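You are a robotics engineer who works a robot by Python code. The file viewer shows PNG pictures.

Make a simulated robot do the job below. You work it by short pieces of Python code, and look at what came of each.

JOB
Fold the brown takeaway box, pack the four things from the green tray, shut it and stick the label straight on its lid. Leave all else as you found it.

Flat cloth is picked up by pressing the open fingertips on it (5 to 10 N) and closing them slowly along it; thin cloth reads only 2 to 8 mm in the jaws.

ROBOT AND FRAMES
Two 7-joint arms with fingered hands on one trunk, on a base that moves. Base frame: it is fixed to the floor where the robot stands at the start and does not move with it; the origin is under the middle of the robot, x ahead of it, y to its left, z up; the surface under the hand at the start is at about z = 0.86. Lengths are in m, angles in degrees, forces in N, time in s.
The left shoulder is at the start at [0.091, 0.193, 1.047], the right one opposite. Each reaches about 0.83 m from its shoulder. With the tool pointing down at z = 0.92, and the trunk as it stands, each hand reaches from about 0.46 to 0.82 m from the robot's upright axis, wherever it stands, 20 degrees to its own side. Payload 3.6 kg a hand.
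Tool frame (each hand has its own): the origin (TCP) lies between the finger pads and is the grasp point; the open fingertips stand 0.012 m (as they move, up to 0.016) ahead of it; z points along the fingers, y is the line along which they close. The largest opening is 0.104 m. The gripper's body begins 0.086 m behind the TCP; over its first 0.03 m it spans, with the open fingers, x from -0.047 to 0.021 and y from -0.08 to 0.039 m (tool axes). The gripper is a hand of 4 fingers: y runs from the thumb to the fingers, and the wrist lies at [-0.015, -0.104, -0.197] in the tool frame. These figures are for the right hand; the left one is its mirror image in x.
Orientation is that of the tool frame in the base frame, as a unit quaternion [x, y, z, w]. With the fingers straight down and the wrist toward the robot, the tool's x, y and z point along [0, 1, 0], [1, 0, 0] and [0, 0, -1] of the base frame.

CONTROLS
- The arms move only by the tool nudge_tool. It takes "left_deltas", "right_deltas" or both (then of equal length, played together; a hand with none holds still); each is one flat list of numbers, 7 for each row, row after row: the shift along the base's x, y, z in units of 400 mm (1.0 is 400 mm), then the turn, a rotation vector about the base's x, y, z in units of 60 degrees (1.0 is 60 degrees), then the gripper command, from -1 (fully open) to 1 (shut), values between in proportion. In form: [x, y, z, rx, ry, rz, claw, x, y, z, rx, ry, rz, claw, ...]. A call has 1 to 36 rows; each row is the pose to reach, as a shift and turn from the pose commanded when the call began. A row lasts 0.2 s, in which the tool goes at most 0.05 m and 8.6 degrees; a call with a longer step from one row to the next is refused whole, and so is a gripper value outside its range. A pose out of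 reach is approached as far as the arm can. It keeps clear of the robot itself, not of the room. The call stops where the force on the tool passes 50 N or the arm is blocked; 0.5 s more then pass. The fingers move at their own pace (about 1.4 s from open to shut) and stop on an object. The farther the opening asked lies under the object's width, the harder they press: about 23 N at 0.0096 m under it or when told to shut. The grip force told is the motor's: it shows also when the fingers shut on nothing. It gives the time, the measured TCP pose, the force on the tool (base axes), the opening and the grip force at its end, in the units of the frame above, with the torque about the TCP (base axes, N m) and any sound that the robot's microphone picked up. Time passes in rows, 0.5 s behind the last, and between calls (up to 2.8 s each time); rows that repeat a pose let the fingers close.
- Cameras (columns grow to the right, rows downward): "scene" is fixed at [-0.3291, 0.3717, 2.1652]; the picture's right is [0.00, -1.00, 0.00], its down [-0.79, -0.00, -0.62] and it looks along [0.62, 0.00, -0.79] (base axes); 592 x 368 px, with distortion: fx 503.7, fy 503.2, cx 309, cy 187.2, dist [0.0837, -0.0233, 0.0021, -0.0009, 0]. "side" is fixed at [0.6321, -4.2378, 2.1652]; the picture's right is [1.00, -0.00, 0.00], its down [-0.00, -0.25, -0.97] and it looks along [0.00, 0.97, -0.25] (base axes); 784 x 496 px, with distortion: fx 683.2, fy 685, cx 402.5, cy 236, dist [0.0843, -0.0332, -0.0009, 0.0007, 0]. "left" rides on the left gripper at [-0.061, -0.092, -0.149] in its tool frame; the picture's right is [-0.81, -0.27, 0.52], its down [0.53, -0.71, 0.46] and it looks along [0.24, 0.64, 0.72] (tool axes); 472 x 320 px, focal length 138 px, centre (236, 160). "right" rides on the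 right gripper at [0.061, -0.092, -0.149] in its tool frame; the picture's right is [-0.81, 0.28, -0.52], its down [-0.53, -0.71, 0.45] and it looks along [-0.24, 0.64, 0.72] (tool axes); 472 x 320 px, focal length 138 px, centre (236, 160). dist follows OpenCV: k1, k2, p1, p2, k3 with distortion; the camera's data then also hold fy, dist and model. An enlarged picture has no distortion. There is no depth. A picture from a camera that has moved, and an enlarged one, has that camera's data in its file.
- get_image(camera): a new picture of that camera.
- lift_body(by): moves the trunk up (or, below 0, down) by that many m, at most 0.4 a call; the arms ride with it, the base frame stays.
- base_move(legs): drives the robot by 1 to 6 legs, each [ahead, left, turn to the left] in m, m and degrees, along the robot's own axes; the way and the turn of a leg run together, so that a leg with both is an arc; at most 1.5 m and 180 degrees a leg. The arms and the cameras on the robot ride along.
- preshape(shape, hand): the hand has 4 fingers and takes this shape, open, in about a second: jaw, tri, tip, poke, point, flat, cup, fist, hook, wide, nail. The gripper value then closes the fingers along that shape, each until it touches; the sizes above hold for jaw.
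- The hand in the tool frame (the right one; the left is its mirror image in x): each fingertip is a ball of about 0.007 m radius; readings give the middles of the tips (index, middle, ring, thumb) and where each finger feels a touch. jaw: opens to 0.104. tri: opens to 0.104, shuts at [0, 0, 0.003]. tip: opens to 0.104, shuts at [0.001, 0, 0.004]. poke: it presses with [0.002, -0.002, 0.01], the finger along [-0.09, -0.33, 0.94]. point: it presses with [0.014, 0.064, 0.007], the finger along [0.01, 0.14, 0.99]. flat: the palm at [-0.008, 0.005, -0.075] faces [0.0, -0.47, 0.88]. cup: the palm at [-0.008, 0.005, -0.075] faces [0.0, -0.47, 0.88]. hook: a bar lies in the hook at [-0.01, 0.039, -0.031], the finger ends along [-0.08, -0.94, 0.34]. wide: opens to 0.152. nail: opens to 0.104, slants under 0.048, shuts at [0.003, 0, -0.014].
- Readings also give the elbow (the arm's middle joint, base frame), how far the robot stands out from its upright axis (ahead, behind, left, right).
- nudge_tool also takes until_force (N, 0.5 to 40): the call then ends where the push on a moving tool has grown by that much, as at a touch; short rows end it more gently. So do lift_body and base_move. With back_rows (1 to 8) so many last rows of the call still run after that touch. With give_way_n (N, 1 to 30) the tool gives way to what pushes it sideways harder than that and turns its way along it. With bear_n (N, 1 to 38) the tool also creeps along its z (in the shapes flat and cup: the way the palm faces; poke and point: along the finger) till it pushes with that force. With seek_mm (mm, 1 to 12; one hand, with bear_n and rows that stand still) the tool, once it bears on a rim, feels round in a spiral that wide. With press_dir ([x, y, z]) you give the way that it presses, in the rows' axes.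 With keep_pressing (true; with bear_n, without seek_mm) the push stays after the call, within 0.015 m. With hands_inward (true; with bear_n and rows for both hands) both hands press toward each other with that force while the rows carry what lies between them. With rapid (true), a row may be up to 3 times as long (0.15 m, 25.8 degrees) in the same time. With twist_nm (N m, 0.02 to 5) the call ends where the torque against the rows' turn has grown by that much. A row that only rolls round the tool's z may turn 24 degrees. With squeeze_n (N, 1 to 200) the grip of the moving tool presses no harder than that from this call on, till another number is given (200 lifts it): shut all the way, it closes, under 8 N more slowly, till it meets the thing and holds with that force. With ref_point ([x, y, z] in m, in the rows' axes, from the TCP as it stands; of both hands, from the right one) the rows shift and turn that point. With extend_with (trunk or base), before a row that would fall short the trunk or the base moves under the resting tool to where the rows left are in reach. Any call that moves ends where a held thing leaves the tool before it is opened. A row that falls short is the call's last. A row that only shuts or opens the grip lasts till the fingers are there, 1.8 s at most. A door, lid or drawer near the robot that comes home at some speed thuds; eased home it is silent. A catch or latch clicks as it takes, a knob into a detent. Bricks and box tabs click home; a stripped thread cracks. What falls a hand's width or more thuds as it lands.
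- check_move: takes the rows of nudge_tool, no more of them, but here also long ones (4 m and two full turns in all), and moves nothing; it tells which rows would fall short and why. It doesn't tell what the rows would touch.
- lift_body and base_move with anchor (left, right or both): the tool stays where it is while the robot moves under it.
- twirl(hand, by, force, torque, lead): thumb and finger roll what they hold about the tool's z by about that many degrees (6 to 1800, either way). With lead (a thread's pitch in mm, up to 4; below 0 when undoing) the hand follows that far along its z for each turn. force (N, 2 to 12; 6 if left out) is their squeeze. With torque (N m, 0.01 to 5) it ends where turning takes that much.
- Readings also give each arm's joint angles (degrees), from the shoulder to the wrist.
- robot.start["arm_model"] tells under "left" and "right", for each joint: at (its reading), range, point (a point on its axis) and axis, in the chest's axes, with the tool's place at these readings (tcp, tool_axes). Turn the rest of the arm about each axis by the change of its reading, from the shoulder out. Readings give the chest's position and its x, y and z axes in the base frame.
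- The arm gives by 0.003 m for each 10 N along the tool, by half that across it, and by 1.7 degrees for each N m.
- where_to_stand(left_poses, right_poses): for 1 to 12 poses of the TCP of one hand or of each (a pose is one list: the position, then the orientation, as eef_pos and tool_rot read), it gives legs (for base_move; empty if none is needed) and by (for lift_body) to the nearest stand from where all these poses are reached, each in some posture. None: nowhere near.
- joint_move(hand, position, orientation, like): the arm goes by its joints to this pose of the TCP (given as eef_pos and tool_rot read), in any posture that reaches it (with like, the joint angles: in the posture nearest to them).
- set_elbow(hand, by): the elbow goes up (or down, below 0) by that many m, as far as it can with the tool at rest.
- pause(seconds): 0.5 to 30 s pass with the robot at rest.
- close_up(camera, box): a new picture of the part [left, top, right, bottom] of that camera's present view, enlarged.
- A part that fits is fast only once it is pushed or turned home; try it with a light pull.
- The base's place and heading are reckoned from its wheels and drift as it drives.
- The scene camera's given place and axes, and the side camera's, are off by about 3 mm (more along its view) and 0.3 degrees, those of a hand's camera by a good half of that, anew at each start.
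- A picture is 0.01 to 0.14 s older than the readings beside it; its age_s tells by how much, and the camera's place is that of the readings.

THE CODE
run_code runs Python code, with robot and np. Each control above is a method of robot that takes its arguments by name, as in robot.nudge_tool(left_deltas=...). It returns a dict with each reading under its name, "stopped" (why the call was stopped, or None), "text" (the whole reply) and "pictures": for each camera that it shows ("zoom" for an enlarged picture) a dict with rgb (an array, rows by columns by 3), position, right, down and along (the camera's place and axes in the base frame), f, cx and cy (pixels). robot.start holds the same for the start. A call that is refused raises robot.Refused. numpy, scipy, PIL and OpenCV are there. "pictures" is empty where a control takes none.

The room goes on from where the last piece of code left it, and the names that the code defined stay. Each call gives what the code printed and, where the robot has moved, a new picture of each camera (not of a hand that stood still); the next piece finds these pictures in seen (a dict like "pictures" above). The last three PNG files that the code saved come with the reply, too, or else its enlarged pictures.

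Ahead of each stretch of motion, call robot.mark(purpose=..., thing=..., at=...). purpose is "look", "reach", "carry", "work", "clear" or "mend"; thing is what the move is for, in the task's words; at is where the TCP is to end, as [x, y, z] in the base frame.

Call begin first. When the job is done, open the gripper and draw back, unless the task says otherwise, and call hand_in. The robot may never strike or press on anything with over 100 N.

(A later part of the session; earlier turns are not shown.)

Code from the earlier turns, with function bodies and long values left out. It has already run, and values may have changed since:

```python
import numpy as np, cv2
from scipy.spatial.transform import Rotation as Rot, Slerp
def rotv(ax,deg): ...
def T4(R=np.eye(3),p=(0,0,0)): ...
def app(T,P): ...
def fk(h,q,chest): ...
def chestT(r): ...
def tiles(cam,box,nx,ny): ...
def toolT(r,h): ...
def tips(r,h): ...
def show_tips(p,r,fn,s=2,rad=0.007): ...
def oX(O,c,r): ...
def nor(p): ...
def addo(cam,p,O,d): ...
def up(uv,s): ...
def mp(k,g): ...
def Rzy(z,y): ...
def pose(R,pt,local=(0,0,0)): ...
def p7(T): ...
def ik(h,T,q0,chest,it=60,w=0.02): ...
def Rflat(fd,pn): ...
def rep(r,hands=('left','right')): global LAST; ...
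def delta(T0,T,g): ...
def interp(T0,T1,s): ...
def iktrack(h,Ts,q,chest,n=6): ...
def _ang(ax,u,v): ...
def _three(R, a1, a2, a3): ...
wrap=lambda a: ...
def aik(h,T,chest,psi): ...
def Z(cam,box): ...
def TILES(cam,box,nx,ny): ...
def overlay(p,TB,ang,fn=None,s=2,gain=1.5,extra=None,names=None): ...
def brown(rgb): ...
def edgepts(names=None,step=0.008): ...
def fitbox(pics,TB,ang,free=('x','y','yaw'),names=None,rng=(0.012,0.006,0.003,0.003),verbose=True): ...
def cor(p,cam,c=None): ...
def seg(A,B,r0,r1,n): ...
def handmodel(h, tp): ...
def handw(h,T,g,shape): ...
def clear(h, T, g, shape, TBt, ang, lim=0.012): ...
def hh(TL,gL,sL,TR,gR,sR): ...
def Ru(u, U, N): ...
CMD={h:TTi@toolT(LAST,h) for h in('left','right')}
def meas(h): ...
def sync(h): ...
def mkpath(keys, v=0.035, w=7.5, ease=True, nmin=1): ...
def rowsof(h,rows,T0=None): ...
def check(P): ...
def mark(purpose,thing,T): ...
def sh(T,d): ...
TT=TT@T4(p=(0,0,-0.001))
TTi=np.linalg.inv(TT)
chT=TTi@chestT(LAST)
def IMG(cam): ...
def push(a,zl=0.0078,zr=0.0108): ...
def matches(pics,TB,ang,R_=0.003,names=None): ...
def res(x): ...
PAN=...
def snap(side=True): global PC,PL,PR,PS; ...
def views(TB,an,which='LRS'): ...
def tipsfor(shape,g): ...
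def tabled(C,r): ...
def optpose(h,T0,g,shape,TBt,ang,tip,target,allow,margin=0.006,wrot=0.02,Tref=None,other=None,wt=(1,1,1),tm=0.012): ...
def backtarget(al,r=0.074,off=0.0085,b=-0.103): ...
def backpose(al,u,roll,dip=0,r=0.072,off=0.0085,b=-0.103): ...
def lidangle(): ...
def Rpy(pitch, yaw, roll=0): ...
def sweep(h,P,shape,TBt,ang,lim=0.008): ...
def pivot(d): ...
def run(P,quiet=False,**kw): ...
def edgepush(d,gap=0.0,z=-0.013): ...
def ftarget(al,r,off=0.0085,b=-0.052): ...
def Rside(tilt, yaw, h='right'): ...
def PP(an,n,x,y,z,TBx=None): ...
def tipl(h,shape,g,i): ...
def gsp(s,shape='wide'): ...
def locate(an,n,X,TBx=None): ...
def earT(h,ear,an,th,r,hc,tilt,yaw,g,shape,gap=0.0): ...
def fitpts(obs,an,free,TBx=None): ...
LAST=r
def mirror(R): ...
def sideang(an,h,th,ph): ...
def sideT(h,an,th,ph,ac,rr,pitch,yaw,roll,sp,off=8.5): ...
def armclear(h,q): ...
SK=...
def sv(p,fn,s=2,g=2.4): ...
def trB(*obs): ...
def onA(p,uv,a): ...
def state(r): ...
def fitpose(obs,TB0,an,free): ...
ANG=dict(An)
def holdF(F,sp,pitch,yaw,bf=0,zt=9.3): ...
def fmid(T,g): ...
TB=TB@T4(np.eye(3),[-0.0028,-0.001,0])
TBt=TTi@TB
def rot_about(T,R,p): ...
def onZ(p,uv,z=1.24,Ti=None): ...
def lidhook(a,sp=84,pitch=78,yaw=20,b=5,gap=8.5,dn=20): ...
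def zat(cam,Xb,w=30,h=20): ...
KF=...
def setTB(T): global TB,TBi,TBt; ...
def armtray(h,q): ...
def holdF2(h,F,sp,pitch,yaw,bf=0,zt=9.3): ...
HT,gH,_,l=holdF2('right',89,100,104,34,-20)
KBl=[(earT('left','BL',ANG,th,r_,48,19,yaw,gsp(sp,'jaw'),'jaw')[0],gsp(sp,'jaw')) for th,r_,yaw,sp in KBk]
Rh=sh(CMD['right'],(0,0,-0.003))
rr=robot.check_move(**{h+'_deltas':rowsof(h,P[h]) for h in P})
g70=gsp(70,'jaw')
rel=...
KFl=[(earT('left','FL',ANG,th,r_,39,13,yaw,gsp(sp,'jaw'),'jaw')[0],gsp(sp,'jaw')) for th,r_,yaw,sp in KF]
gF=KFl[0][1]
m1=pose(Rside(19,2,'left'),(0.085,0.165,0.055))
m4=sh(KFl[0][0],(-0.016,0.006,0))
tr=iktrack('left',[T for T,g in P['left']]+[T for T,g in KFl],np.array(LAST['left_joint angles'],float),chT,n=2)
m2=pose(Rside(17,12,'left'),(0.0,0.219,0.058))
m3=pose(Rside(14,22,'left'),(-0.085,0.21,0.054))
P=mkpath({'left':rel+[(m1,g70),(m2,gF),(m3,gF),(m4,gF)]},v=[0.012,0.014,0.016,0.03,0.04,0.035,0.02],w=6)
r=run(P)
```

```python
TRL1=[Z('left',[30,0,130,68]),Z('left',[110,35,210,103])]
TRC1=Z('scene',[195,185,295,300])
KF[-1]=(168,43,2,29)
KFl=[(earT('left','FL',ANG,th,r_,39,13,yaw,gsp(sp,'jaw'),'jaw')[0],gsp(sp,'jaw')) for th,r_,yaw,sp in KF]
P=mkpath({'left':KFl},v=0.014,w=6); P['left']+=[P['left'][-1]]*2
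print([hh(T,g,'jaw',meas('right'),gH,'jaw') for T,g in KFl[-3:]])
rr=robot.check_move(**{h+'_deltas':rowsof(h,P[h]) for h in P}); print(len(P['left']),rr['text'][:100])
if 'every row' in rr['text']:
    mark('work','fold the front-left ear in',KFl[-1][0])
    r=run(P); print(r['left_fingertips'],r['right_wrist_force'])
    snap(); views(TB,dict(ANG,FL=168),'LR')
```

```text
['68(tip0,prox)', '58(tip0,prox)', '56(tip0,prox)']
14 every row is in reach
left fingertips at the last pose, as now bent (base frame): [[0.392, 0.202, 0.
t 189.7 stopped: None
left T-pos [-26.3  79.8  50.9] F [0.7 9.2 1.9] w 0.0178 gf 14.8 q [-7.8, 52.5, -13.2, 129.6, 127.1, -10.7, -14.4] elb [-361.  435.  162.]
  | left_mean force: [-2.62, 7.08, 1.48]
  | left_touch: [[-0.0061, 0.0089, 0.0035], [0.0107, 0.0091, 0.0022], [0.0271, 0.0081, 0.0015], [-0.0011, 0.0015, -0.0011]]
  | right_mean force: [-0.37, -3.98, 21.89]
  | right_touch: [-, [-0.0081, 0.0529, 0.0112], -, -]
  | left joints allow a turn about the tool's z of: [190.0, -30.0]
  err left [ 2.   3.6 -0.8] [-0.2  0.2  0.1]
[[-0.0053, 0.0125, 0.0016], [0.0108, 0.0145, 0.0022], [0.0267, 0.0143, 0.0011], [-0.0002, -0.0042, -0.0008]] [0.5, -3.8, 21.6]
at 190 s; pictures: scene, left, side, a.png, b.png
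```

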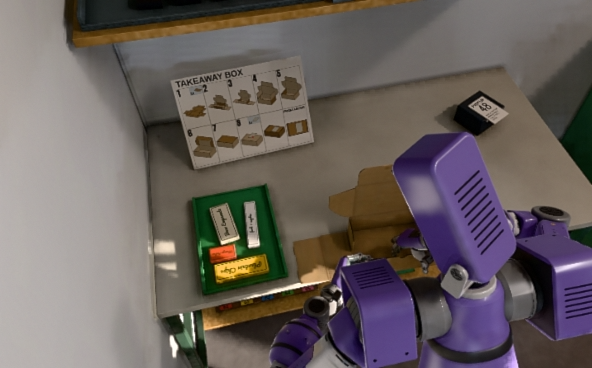

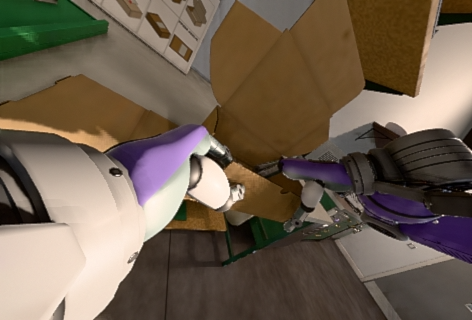

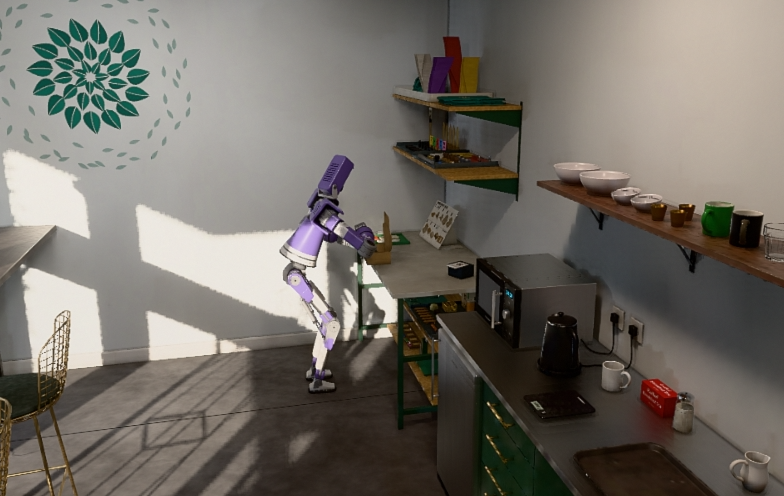

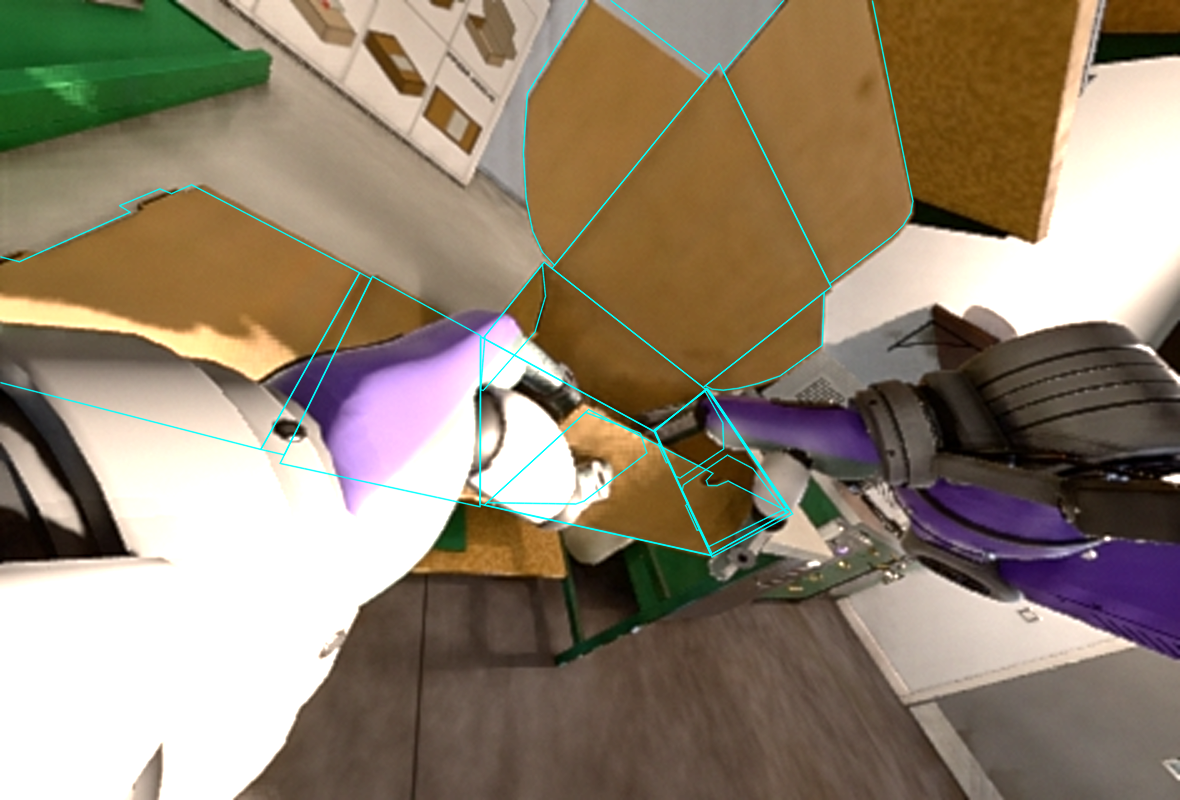

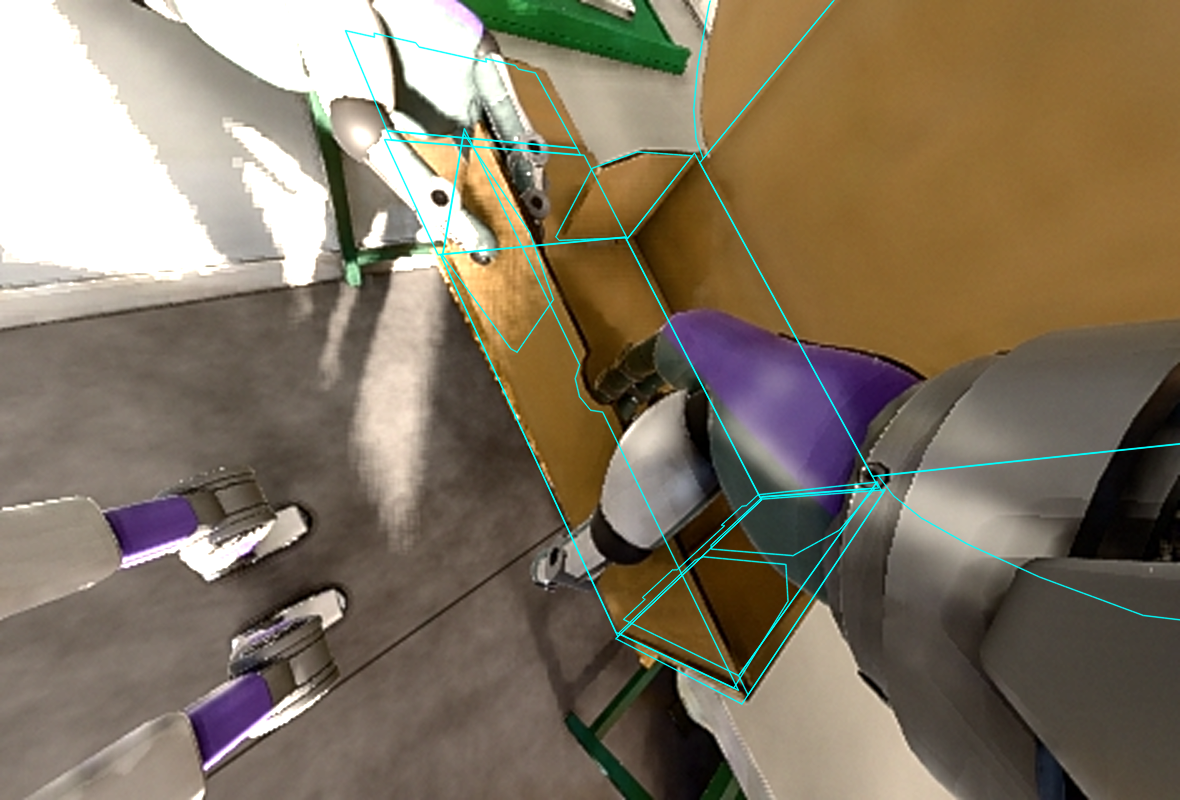

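```python
A0=dict(ANG,FL=88)
print('panel corner T',PP(A0,'iL',-71.5,287.9,0)*1e3,PP(A0,'iL',-74.5,209.5,0)*1e3)
for ac,yaw,roll in [(-61,68,86),(-64,66,86),(-65,64,88),(-66,64,92),(-66,62,92)]:
    T,g,a=sideT('left',A0,0,0,ac,60,-3,yaw,roll,60)
    print(ac,yaw,roll,(T[:3,3]*1e3).round(),clear('left',T,g,'jaw',TBt,a,0.012))
SKl=[(0,0,-64,60,-3,65,88,60),(12,0,-63,60,2,67,83,60),(28,0,-59,59,10,70,68,60)]+SK[3:]
Ts=[]
for k in SKl:
    T,g,a=sideT('left',A0,*k); Ts.append(T); print(k[:2],(T[:3,3]*1e3).round(),clear('left',T,g,'jaw',TBt,a,0.008),'| hh',hh(T,g,'jaw',meas('right'),gH,'jaw'))
tr=iktrack('left',[pose(Rside(10,12,'left'),(-0.04,0.22,0.055))]+Ts,np.array(LAST['left_joint angles'],float),chT,n=4)
for i,(q,e,pts) in enumerate(tr): print(i,q.round(),np.round(e,3),(pts[3]*1e3).round(),(pts[5]*1e3).round(),armtray('left',q))
```

```text
panel corner T [-17.6883 285.107    1.    ] [-23.9015 206.896    1.    ]
-61 68 86 [-38. 261. -16.] TABLE:mid-7 iL:mid-2 iL:tip0+0
-64 66 86 [-40. 260. -16.] TABLE:mid-3 iL:mid-2 iL:tip0+0
-65 64 88 [-41. 259. -15.] iL:mid-2 TABLE:mid-1 iL:tip0+0
-66 64 92 [-43. 259. -13.] iL:mid-2 iL:tip0+0 TABLE:mid+1
-66 62 92 [-43. 258. -13.] iL:mid-2 iL:tip0+0 TABLE:mid+2
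(0, 0) [-41. 260. -15.] TABLE:mid-2 iL:mid-2 iL:tip0+0 | hh 242(tht,mid)
(12, 0) [-39. 260.  14.] TABLE:mid-3 iL:mid-1 iL:tip0+0 | hh 240(tht,mid)
(28, 0) [-34. 252.  48.] iL:mid+0 iL:tip0+1 | hh 232(tht,prox)
(48, 0) [-23. 232.  83.] iL:tip0+1 iL:mid+2 | hh 202(tip0,prox)
(70, 0) [-10. 195. 111.] iL:tip0+0 iL:mid+5 | hh 158(tip0,prox)
(90, 0) [  0. 152. 123.] iL:tip0+1 iL:tip1+4 iL:mid+8 | hh 114(tip0,prox)
(91, 30) [  4. 124. 120.] iL:tip0+1 iL:tip1+1 iL:tip2+6 | hh 80(tip0,prox)
(90, 60) [  6. 108. 105.] iL:tip0+1 iL:tip1+1 iL:tip2+5 | hh 53(tip1,prox)
(89.5, 90) [ 6. 98. 87.] iL:tip1+0 iL:tip0+1 iL:tip2+4 oL:tht+8 | hh 37(mid,prox)
(89.5, 120) [ 6. 99. 69.] iL:tip1+0 iL:tip0+1 iL:tip2+3 oL:tht+6 oL:thm+7 | hh 34(mid,prox)
(89.5, 150) [  6. 103.  53.] iL:tip1+0 iL:tip0+1 iL:tip2+2 oL:tht+2 oL:thm+3 FL:tht+5 FL:thm+6 sL:thm+6 | hh 36(prox,prox)
(90, 180) [  7. 111.  44.] oL:tht-1 iL:tip1+1 iL:tip2+1 FL:tht+2 iL:tip0+2 oL:thm+2 FL:thm+4 FL:tip2+5 FL:tip0+6 FL:tip1+6 iL:tht+6 oL:tip2+7 sL:thm+7 | hh 48(prox,prox)
0 [-28.  38.  22. 121. 141. -36. -23.] 0.0 [-454.  396.  176.] [-183.  391.   74.] tray 231 table 222 bmax 456
1 [-16.  20.  20.  98. 148. -52. -37.] 0.0 [-451.  308.  104.] [-218.  394.  -44.] tray 248 table 228 bmax 422
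2 [-19.  23.  22. 105. 147. -49. -37.] 0.0 [-460.  323.  118.] [-211.  403.   -6.] tray 245 table 226 bmax 433
3 [-18.  24.  26. 110. 143. -52. -45.] 0.0 [-453.  334.  120.] [-189.  412.   30.] tray 228 table 212 bmax 443
4 [-12.  29.  27. 113. 139. -58. -54.] 0.0 [-421.  358.  114.] [-142.  421.   74.] tray 189 table 180 bmax 458
5 [ -2.  36.  22. 115. 134. -66. -63.] 0.0 [-366.  384.  107.] [-78. 407. 119.] tray 142 table 141 bmax 461
6 [ 12.  42.  12. 117. 128. -70. -67.] 0.0 [-304.  404.  111.] [-20. 372. 161.] tray 112 table 125 bmax 464
7 [ 23.  46.   1. 119. 120. -70. -65.] 0.0 [-259.  417.  124.] [  8. 334. 196.] tray 116 table 131 bmax 477
8 [ 32.  49.  -9. 122. 111. -71. -58.] 0.0 [-227.  424.  137.] [ 21. 299. 220.] tray 120 table 138 bmax 484
9 [ 40.  50. -18. 126.  98. -72. -47.] 0.0 [-200.  425.  148.] [ 21. 261. 240.] tray 128 table 149 bmax 485
10 [ 45.  50. -25. 127.  90. -76. -40.] 0.0 [-181.  420.  150.] [ 21. 236. 246.] tray 128 table 151 bmax 479
11 [ 48.  49. -29. 127.  84. -79. -37.] 0.0 [-172.  416.  150.] [ 21. 221. 243.] tray 125 table 148 bmax 475
12 [ 49.  49. -31. 127.  81. -81. -36.] 0.0 [-168.  415.  152.] [ 22. 216. 241.] tray 124 table 147 bmax 474
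at 190 s; pictures: none, as the robot has not moved
```

```python
for ac,yaw,roll,sp in [(-63,66,88,80),(-63,66,88,95),(-63,70,88,95),(-63,66,92,95),(-63,70,92,105),(-64,66,94,95)]:
    o=[]
    for th,pitch,rl in [(0,-3,0),(6,0,-1),(12,2,-3),(20,6,-10)]:
        T,g,a=sideT('left',A0,th,0,ac,60,pitch,yaw,roll+rl,sp); o.append(clear('left',T,g,'jaw',TBt,a,0.012))
    print(ac,yaw,roll,sp,o)
```

```text
-63 66 88 80 ['iL:mid-2 TABLE:mid-1 iL:tip0+0', 'TABLE:mid-1 iL:mid-1 iL:tip0+0', 'TABLE:mid+0 iL:mid+0 iL:tip0+1', 'iL:mid+0 iL:tip0+0 TABLE:mid+6']
-63 66 88 95 ['iL:mid-2 TABLE:mid+0 iL:tip0+0', 'iL:mid-1 iL:tip0+0 TABLE:mid+1', 'iL:mid+0 iL:tip0+1 TABLE:mid+2', 'iL:tip0+0 iL:mid+1 TABLE:tip2+6']
-63 70 88 95 ['iL:mid-2 TABLE:mid-1 iL:tip0+0', 'TABLE:mid-1 iL:mid-1 iL:tip0+0', 'TABLE:mid+0 iL:mid+0 iL:tip0+1', 'iL:tip0+0 iL:mid+1 TABLE:mid+6']
-63 66 92 95 ['iL:mid-2 iL:tip0+0 TABLE:mid+2', 'iL:mid-1 iL:tip0+0 TABLE:mid+2', 'iL:mid+0 iL:tip0+1 TABLE:mid+4', 'iL:mid+1 iL:tip0+1 TABLE:tip2+7']
-63 70 92 105 ['iL:mid-2 iL:tip0+0 TABLE:mid+2', 'iL:mid-1 iL:tip0+0 TABLE:mid+2', 'iL:mid+0 iL:tip0+1 TABLE:mid+4', 'iL:mid+1 iL:tip0+1 TABLE:tip2+7']
-64 66 94 95 ['iL:mid-2 iL:tip0+0 TABLE:mid+3', 'iL:mid-1 iL:tip0+0 TABLE:mid+3', 'iL:mid+0 iL:tip0+1 TABLE:mid+5', 'iL:mid+1 iL:tip0+1 TABLE:tip2+8']
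at 190 s; pictures: none, as the robot has not moved
```

```python
SKl=[(0,0,-65.5,60,-3,66,94,90),(12,0,-64.5,60,2,67,90,86),(28,0,-59,59,10,70,70,72)]+SK[3:]
S0,gS,_=sideT('left',A0,*SKl[0])
rel=[(earT('left','FL',ANG,th,r_,39,13,yaw,gsp(sp,'jaw'),'jaw')[0],gsp(sp,'jaw')) for th,r_,yaw,sp in [(142,44,2,48),(112,46,4,66),(82,48,8,72)]]
n1=pose(Rside(12,14,'left'),(-0.045,0.185,0.05)); n2=pose(interp(n1,S0,0.6)[:3,:3],(-0.080,0.24,0.022)); n3=sh(S0,(-0.032,0.002,-0.005)); n4=sh(S0,(0,0,-0.005))
P=mkpath({'left':rel+[(n1,gsp(75,'jaw')),(n2,gS),(n3,gS),(n4,gS)]},v=[0.012,0.014,0.016,0.03,0.035,0.025,0.015],w=6)
sweep('left',P,'jaw',TBt,A0,0.01)
rr=robot.check_move(**{h+'_deltas':rowsof(h,P[h]) for h in P}); print(len(P['left']),rr['text'][:100])
if 'every row' in rr['text']:
    mark('reach','the left side wall of the box',n4)
    r=run(P); print(r['right_wrist_force'])
    ANG['FL']=88
    snap(); views(TB,ANG,'LRC')
```

```text
row 0 FL:mid-10 FL:prox-9 F:tht+4 F:thm+6
  row 1 FL:mid-10 FL:prox-2 F:tht+5 FL:tip2+6 F:thm+7 FL:thm+8
  row 2 FL:mid-9 FL:tip2-7 FL:tip1+0 FL:tip0+3 F:thm+9 F:tht+9 FL:thm+9
  row 3 FL:tip1-6 FL:tip0-5 FL:tip2-2 FL:mid+1
  row 4 FL:tip0+4 FL:tip1+7
  row 7 iL:mid+6 iL:tip2+7 iL:prox+9
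  row 8 iL:mid+5 iL:tip2+6
  row 12 iL:mid+6 iL:tip0+6
  row 13 iL:mid+3 TABLE:mid+4 iL:tip0+5
14 every row is in reach
left fingertips at the last pose, as now bent (base frame): [[0.304, 0.371, 0.
t 192.9 stopped: None
left T-pos [-55.3 254.4 -17. ] F [-1.8  0.7 -0.6] w 0.0747 gf 0.0 q [-17.7, 16.4, 23.0, 100.5, 139.8, -53.1, -25.6] elb [-465.  295.  109.]
  | left_touch: [-, [0.0088, 0.0619, -0.0061], -, -]
  | right_touch: [-, [-0.0073, 0.0527, 0.0115], -, -]
  | left joints allow a turn about the tool's z of: [90.0, -100.0]
  err left [ 0.8  1.3 -1.4] [-0.2  0.1 -0.1]
[3.5, 0.9, 20.5]
at 193 s; pictures: scene, left, side, a.png, b.png, c.png
```

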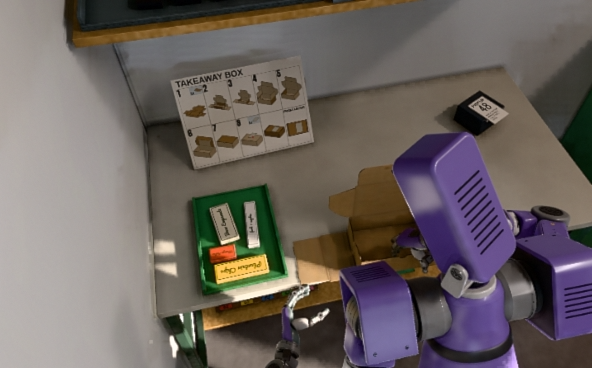

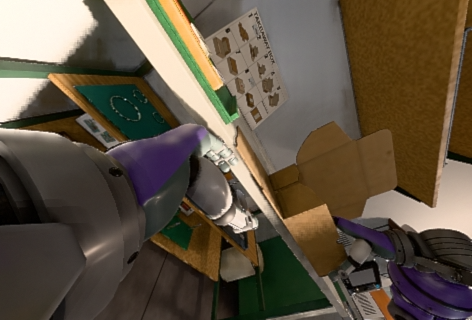

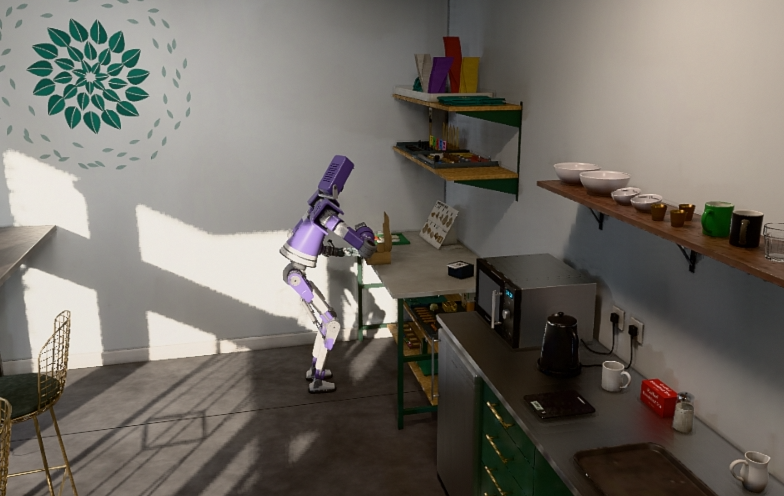

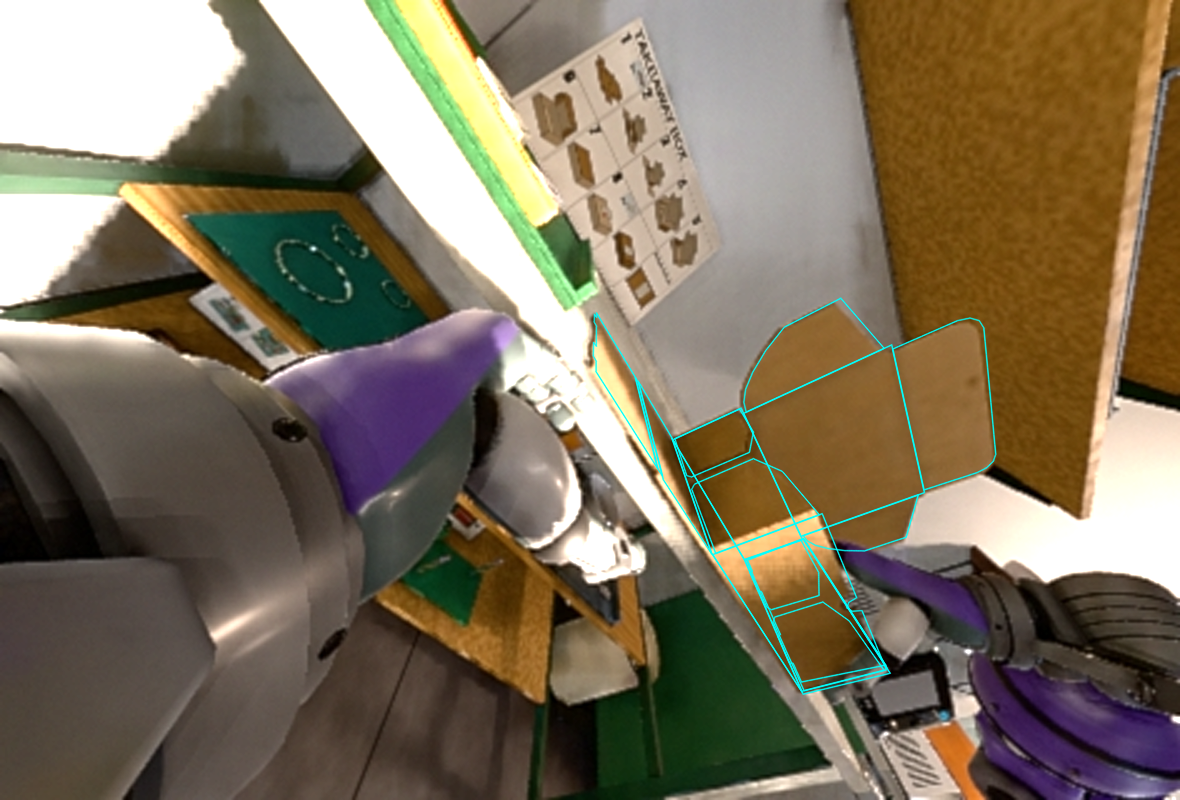

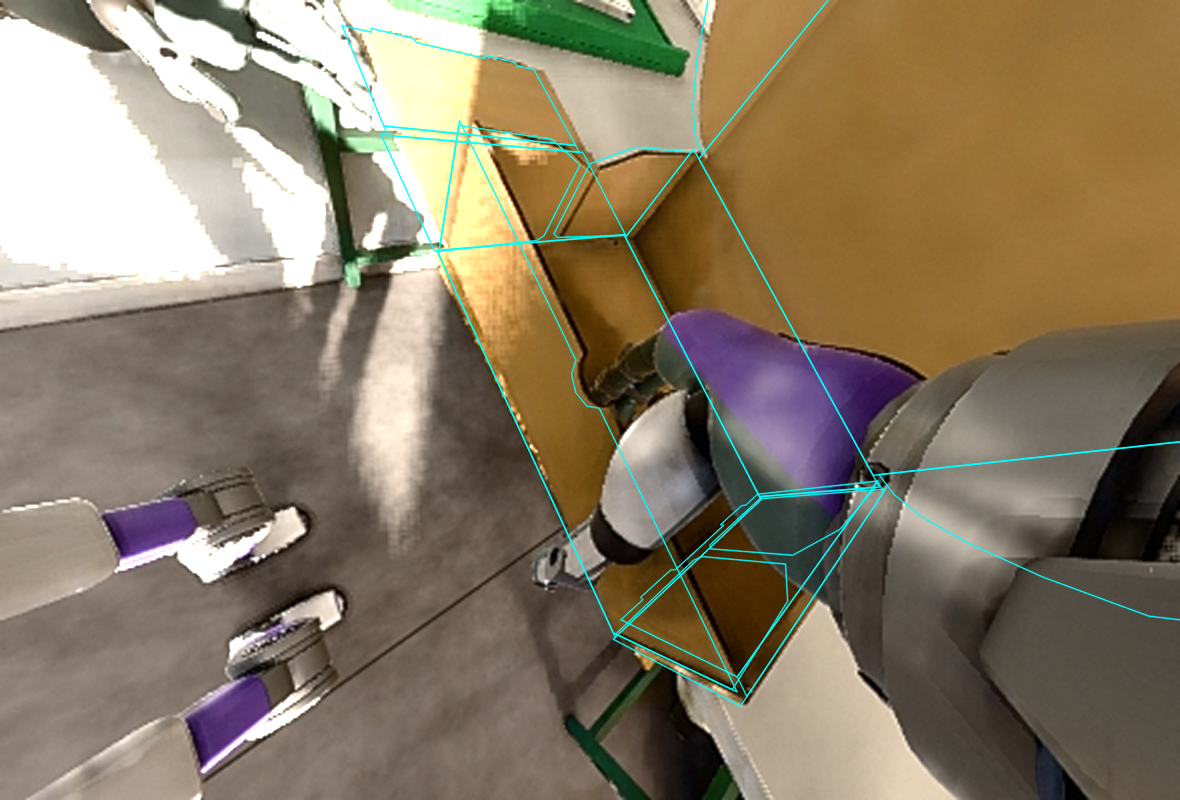

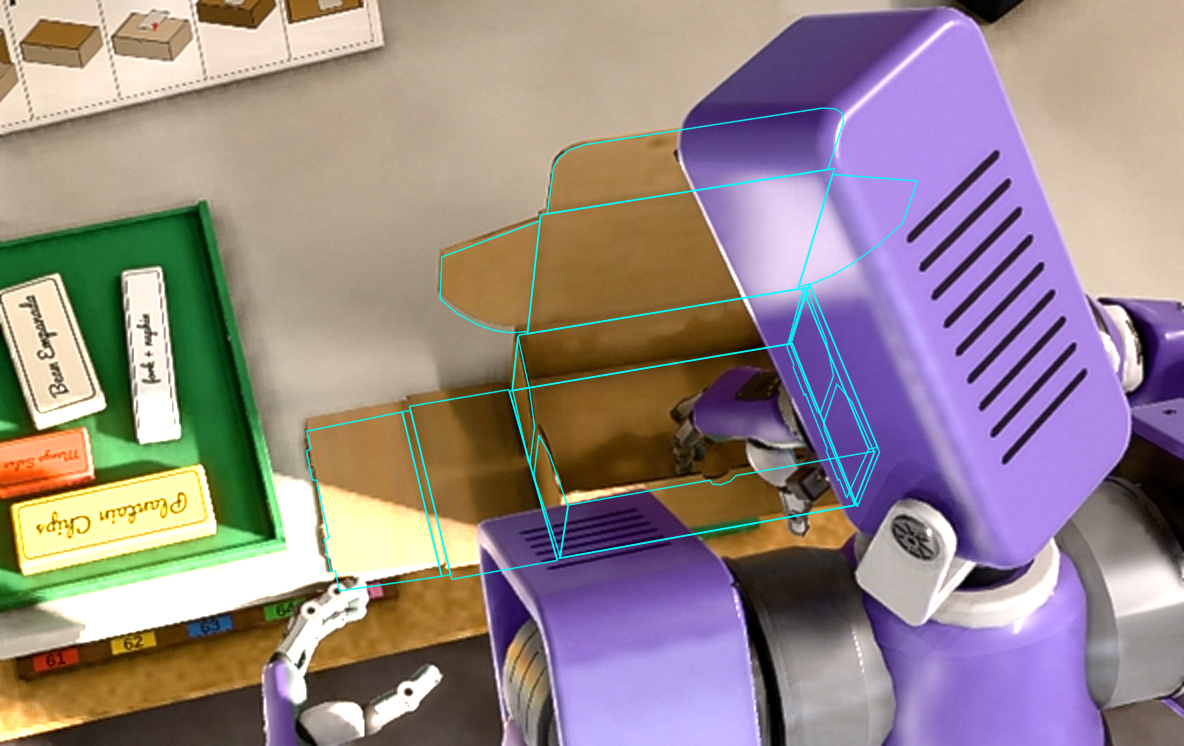

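```python
PC2=Z('scene',[300,215,420,295])
T2,a2=fitbox([PL,PR,PS,PC,PC2],TB,dict(ANG,F=95),free=('x','y','yaw','F','B','lid','lL','lF'),rng=(0.010,0.006,0.003,0.003))
print((TTi@T2)[:3,3]*1e3,np.degrees(Rot.from_matrix((TTi@T2)[:3,:3]).as_rotvec()),{k:round(float(v),1) for k,v in a2.items()})
print('touch',app(meas('left'),np.array([0.0088,0.0619,-0.0061]))*1e3, app(meas('left'),np.array(LAST['left_fingertips']))*1e3)
print('corner',PP(a2,'iL',-71.5,287.9,0,TTi@T2)*1e3,PP(a2,'iL',-74.5,209.5,0,TTi@T2)*1e3,PP(a2,'oL',-78.4,202,0,TTi@T2)*1e3)
overlay(PC2,T2,a2,'a.png',s=2,gain=1.1); overlay(PR,T2,a2,'b.png',s=2.5,gain=1.1)
p=zat('left',(-72,270,0),50,34); overlay(p,T2,a2,'c.png',s=2,gain=0.9)
```

```text
n 946 med 2.13 {'x': np.float64(6.09), 'y': np.float64(0.67), 'yaw': np.float64(-0.93), 'F': np.float64(-2.92), 'B': np.float64(0.44), 'lid': np.float64(0.72), 'lL': np.float64(1.8), 'lF': np.float64(-0.4)} {np.str_('lR'): 43, np.str_('oL'): 60, np.str_('B'): 79, np.str_('sL'): 7, np.str_('BR'): 17, np.str_('FL'): 27, np.str_('lid'): 29, np.str_('base'): 125, np.str_('lF'): 53, np.str_('lL'): 82, np.str_('sR'): 19, np.str_('F'): 113, np.str_('iL'): 49, np.str_('FR'): 47, np.str_('iR'): 59, np.str_('oR'): 77, np.str_('BL'): 60}
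[48.0538 -5.0633  1.    ] [ 0.      0.     -3.2771] {'B': 90.9, 'BL': 87.0, 'BR': 90.0, 'F': 92.1, 'FL': 88.0, 'FR': 90.0, 'lid': 0.2, 'oR': 90.0, 'sR': 90.0, 'iR': 90.0, 'lL': 1.8, 'lR': 0.0, 'lF': 1.6}
touch [ -1.611  284.022  -30.6554] [[-12.0944 269.1606 -14.7241]
 [-14.3841 267.7421 -30.4739]
 [-15.1842 270.0361 -48.2971]
 [-95.45   233.2171 -12.3735]]
corner [ -6.8713 286.4532   1.    ] [-14.3482 208.3529   1.    ] [-18.6706 201.0881   1.    ]
at 193 s; pictures: a.png, b.png, c.png
```

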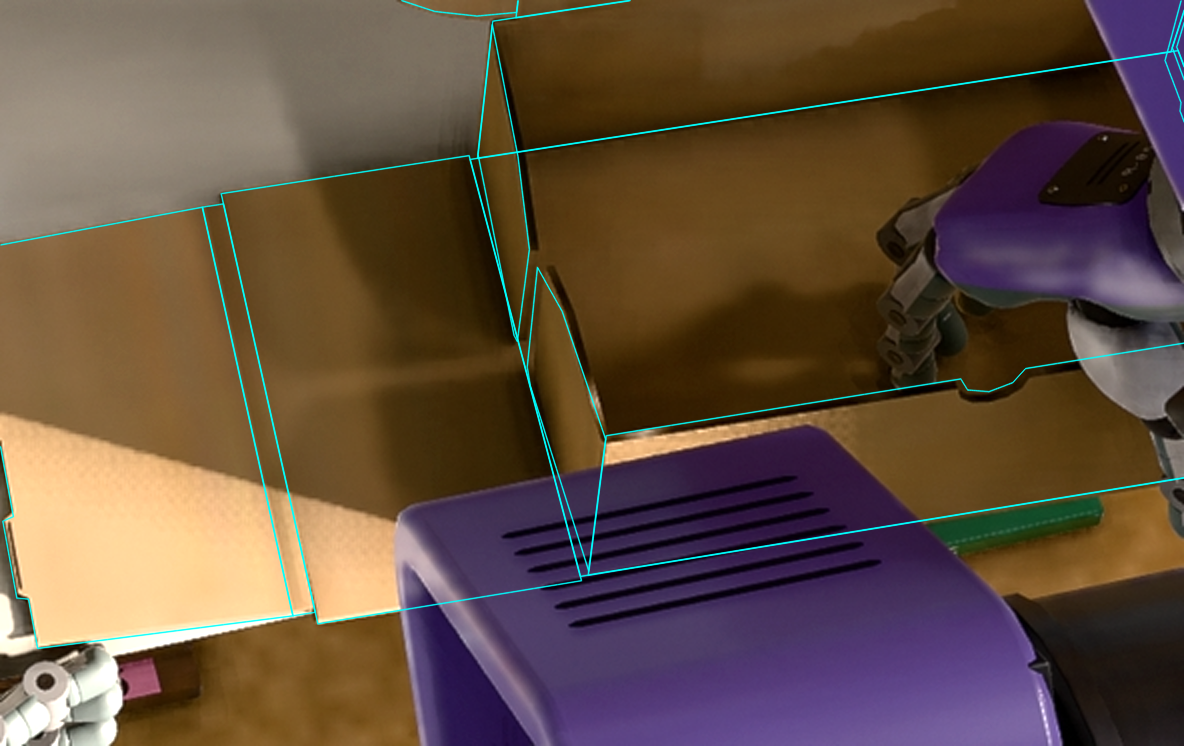

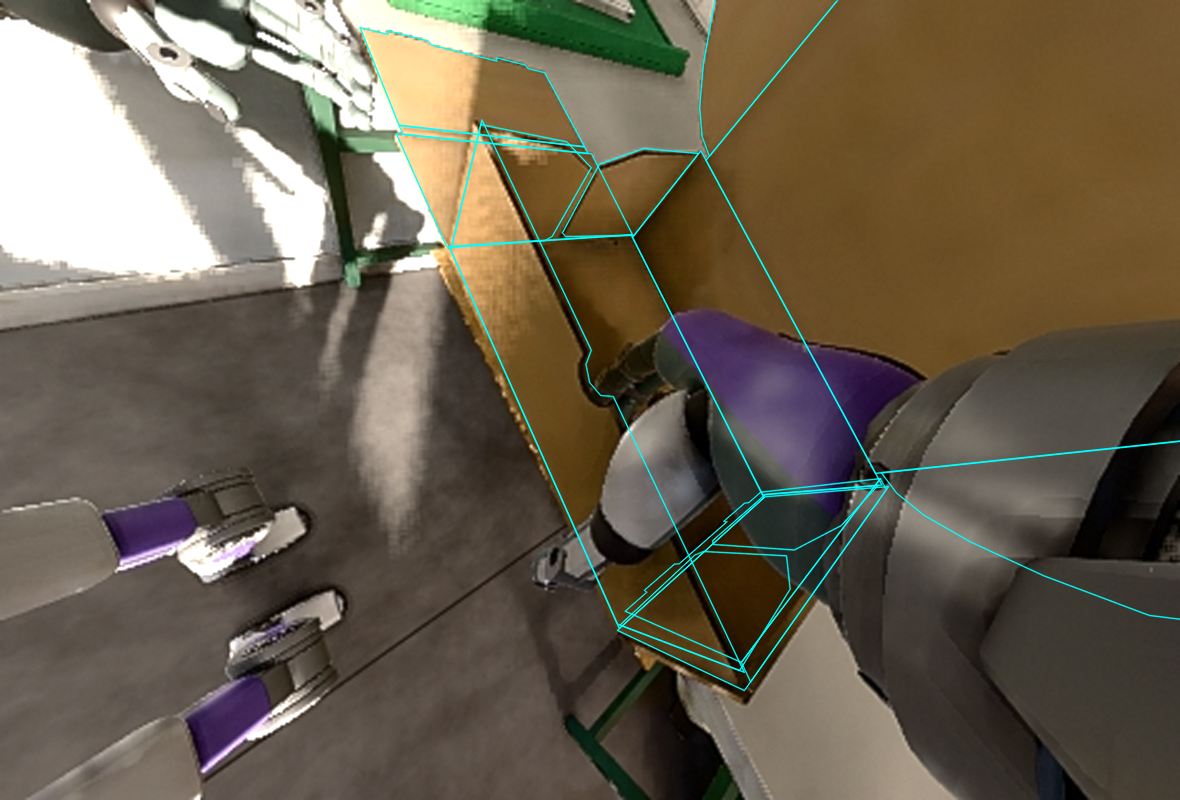

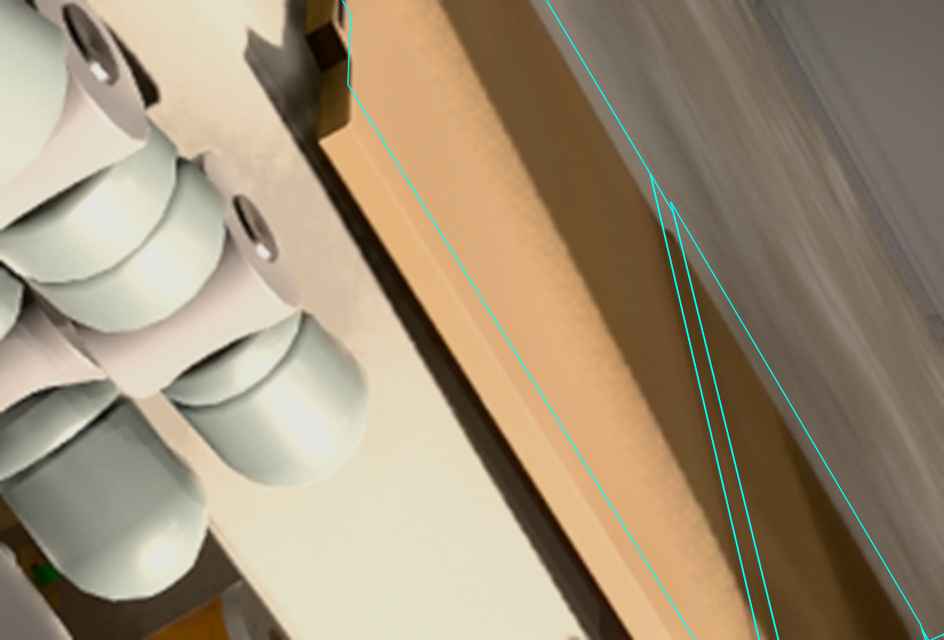

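```python
setTB(TT@T4(rotv((0,0,1),-3.2),np.array([.0465,-.0052,.001])))
ANG.update(F=92,B=90.8,lid=0,FL=91,BL=88); A0=dict(ANG)
SKl=[(0,0,-71.5,-17,-3,63,94,88),(10,0,-71,-17,0,64,92,86),(22,0,-69,-16,5,66,84,80),(35,0,-62,-5,13,70,66,70),(52,0,-53,20,22,76,43,63),(70,0,-47,42,29,80,25,65),(90,0,-45,56,38,85,9,70)]+SK[6:11]
KS=[]
for k in SKl:
    T,g,a=sideT('left',A0,*k); T=rot_about(T,rotv((0,0,1),-3.2 if k[0]>60 else 0),app(T,tipl('left','jaw',g,0))); KS.append((T,g)); print(k[:2],(T[:3,3]*1e3).round(),clear('left',T,g,'jaw',TBt,a,0.008),'| hh',hh(T,g,'jaw',meas('right'),gH,'jaw'))
e1=(sh(interp(CMD['left'],KS[0][0],0.5),(-0.003,0,-0.003)),KS[0][1]); e2=(sh(KS[0][0],(0,0,-0.004)),KS[0][1])
P=mkpath({'left':[e1,e2]+KS},v=[0.025,0.02,0.008,0.012]+[0.016]*(len(KS)-2),w=6)
sweep('left',{'left':P['left'][:8]},'jaw',TBt,A0,0.008); check(P)
```

```text
(0, 0) [-56. 176. -11.] iL:mid-1 sL:mid-1 oL:tip0+0 sL:tip0+0 oL:mid+1 iL:tip0+3 TABLE:mid+6 | hh 174(tht,mid)
(10, 0) [-55. 178.   1.] iL:mid+0 sL:mid+0 oL:tip0+1 sL:tip0+1 oL:mid+3 iL:tip0+4 TABLE:mid+5 | hh 174(tht,mid)
(22, 0) [-50. 180.  11.] oL:tip0+1 TABLE:mid+2 iL:mid+2 sL:mid+2 sL:tip0+2 iL:tip0+4 oL:mid+4 | hh 173(tip0,mid)
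(35, 0) [-36. 193.  25.] sL:tip0+0 oL:tip0+1 iL:mid+2 iL:tip0+2 TABLE:tip2+6 sL:mid+7 | hh 172(tip0,prox)
(52, 0) [-16. 204.  60.] iL:tip0+0 iL:mid+2 | hh 170(tip0,prox)
(70, 0) [ -2. 191.  97.] iL:tip0+0 iL:mid+5 | hh 151(tip0,prox)
(90, 0) [  8. 153. 123.] iL:tip0+1 iL:tip1+3 iL:mid+8 | hh 113(tip0,prox)
(91, 30) [ 12. 124. 120.] iL:tip0+1 iL:tip1+1 iL:tip2+5 | hh 80(tip0,prox)
(90, 60) [ 14. 108. 105.] iL:tip1+0 iL:tip0+1 iL:tip2+4 | hh 53(tip0,prox)
(89.5, 90) [13. 99. 87.] iL:tip1+0 iL:tip0+1 iL:tip2+4 oL:tht+8 | hh 37(mid,prox)
(89.5, 120) [13. 99. 70.] iL:tip0+1 iL:tip1+1 iL:tip2+4 oL:tht+6 oL:thm+7 sL:thm+8 | hh 34(mid,prox)
(89.5, 150) [ 14. 103.  53.] iL:tip1+1 iL:tip0+2 oL:tht+2 iL:tip2+3 oL:thm+3 FL:tht+5 sL:thm+5 FL:thm+7 | hh 36(prox,prox)
  row 0 TABLE:mid+6 iL:mid+6 iL:tip0+6
  row 1 iL:mid+6 iL:tip0+6
  row 2 iL:mid+4 iL:tip0+5 oL:tip0+6 sL:tip0+6 TABLE:mid+8
  row 3 iL:mid+2 sL:mid+2 oL:mid+4 oL:tip0+4 sL:tip0+4 TABLE:mid+6 iL:tip0+6
  row 4 iL:mid-8 sL:mid-8 oL:tip0-7 sL:tip0-7 oL:mid-2 iL:tip0+0 TABLE:mid+6 iL:prox+6
  row 5 iL:mid-4 sL:mid-3 oL:tip1-2 sL:tip1-2 iL:prox-1 oL:mid+1 iL:tip1+2 oL:tip0+2 sL:tip0+2 TABLE:mid+4 iL:tip0+5
  row 6 iL:mid-6 oL:tip1-6 sL:mid-5 sL:tip1-5 iL:prox-2 iL:tip1-1 oL:mid+0 TABLE:mid+2 sL:tip2+5 iL:tip2+6 oL:tip2+6
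  row 7 iL:mid-8 iL:prox-8 iL:tip2-3 sL:tip2-3 TABLE:mid-2 oL:tip2-1 sL:mid+0 oL:tip1+2 sL:tip1+3 iL:tip1+4 oL:mid+7
32 rows: ['every row is in reach']
at 193 s; pictures: scene, side
```

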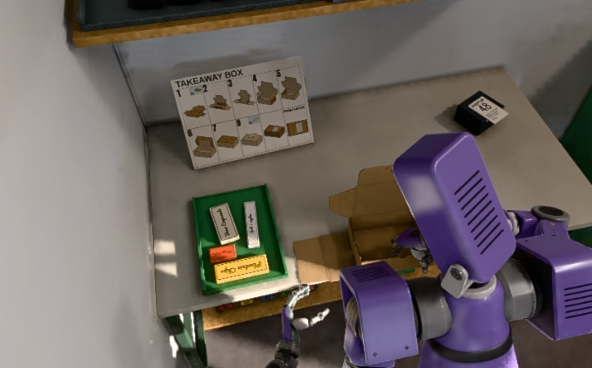

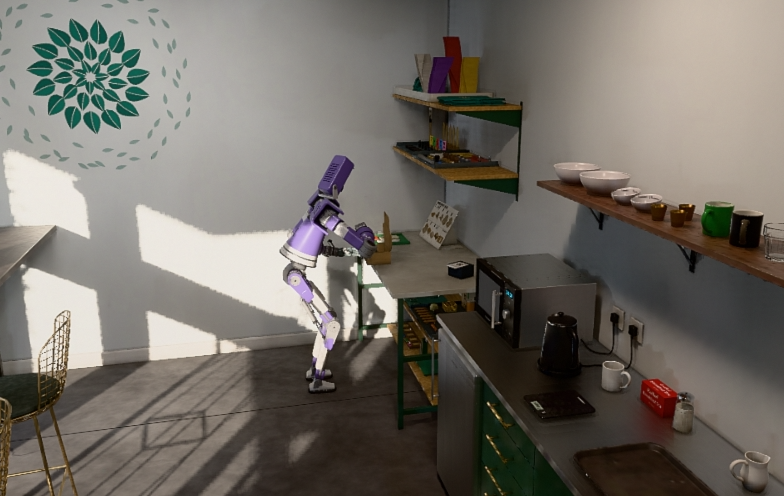

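```python
print(np.round(PAN['lL'][3],1).tolist(),PAN['lL'][1],PAN['lid'][1],np.round(PAN['lid'][3],1).tolist())
pa=Z('right',[215,0,335,110]); pb=Z('side',[366,208,402,262]); pc=zat('left',(77,130,110),90,62)
overlay(pa,TB,ANG,'a.png',s=2,gain=1.3,names=['B','lid','lL','oL','iL','BL']); overlay(pb,TB,ANG,'b.png',s=2,gain=1.2,names=['B','lid','lL','lR','lF','oR']); overlay(pc,TB,ANG,'c.png',s=2,gain=1.3,names=['B','lid','lL','oL','iL','BL'])
```

```text
[[160.8, 110.2], [162.8, 123.1], [169.8, 137.0], [182.7, 151.9], [201.5, 167.8], [224.4, 181.7], [277.0, 181.7], [301.8, 110.2]] (np.float64(0.0), np.float64(110.20513620279365)) (np.float64(157.86141131751523), np.float64(0.0)) [[157.9, -110.2], [157.9, 110.2], [308.8, 110.2], [308.8, -110.2]]
at 193 s; pictures: a.png, b.png, c.png
```

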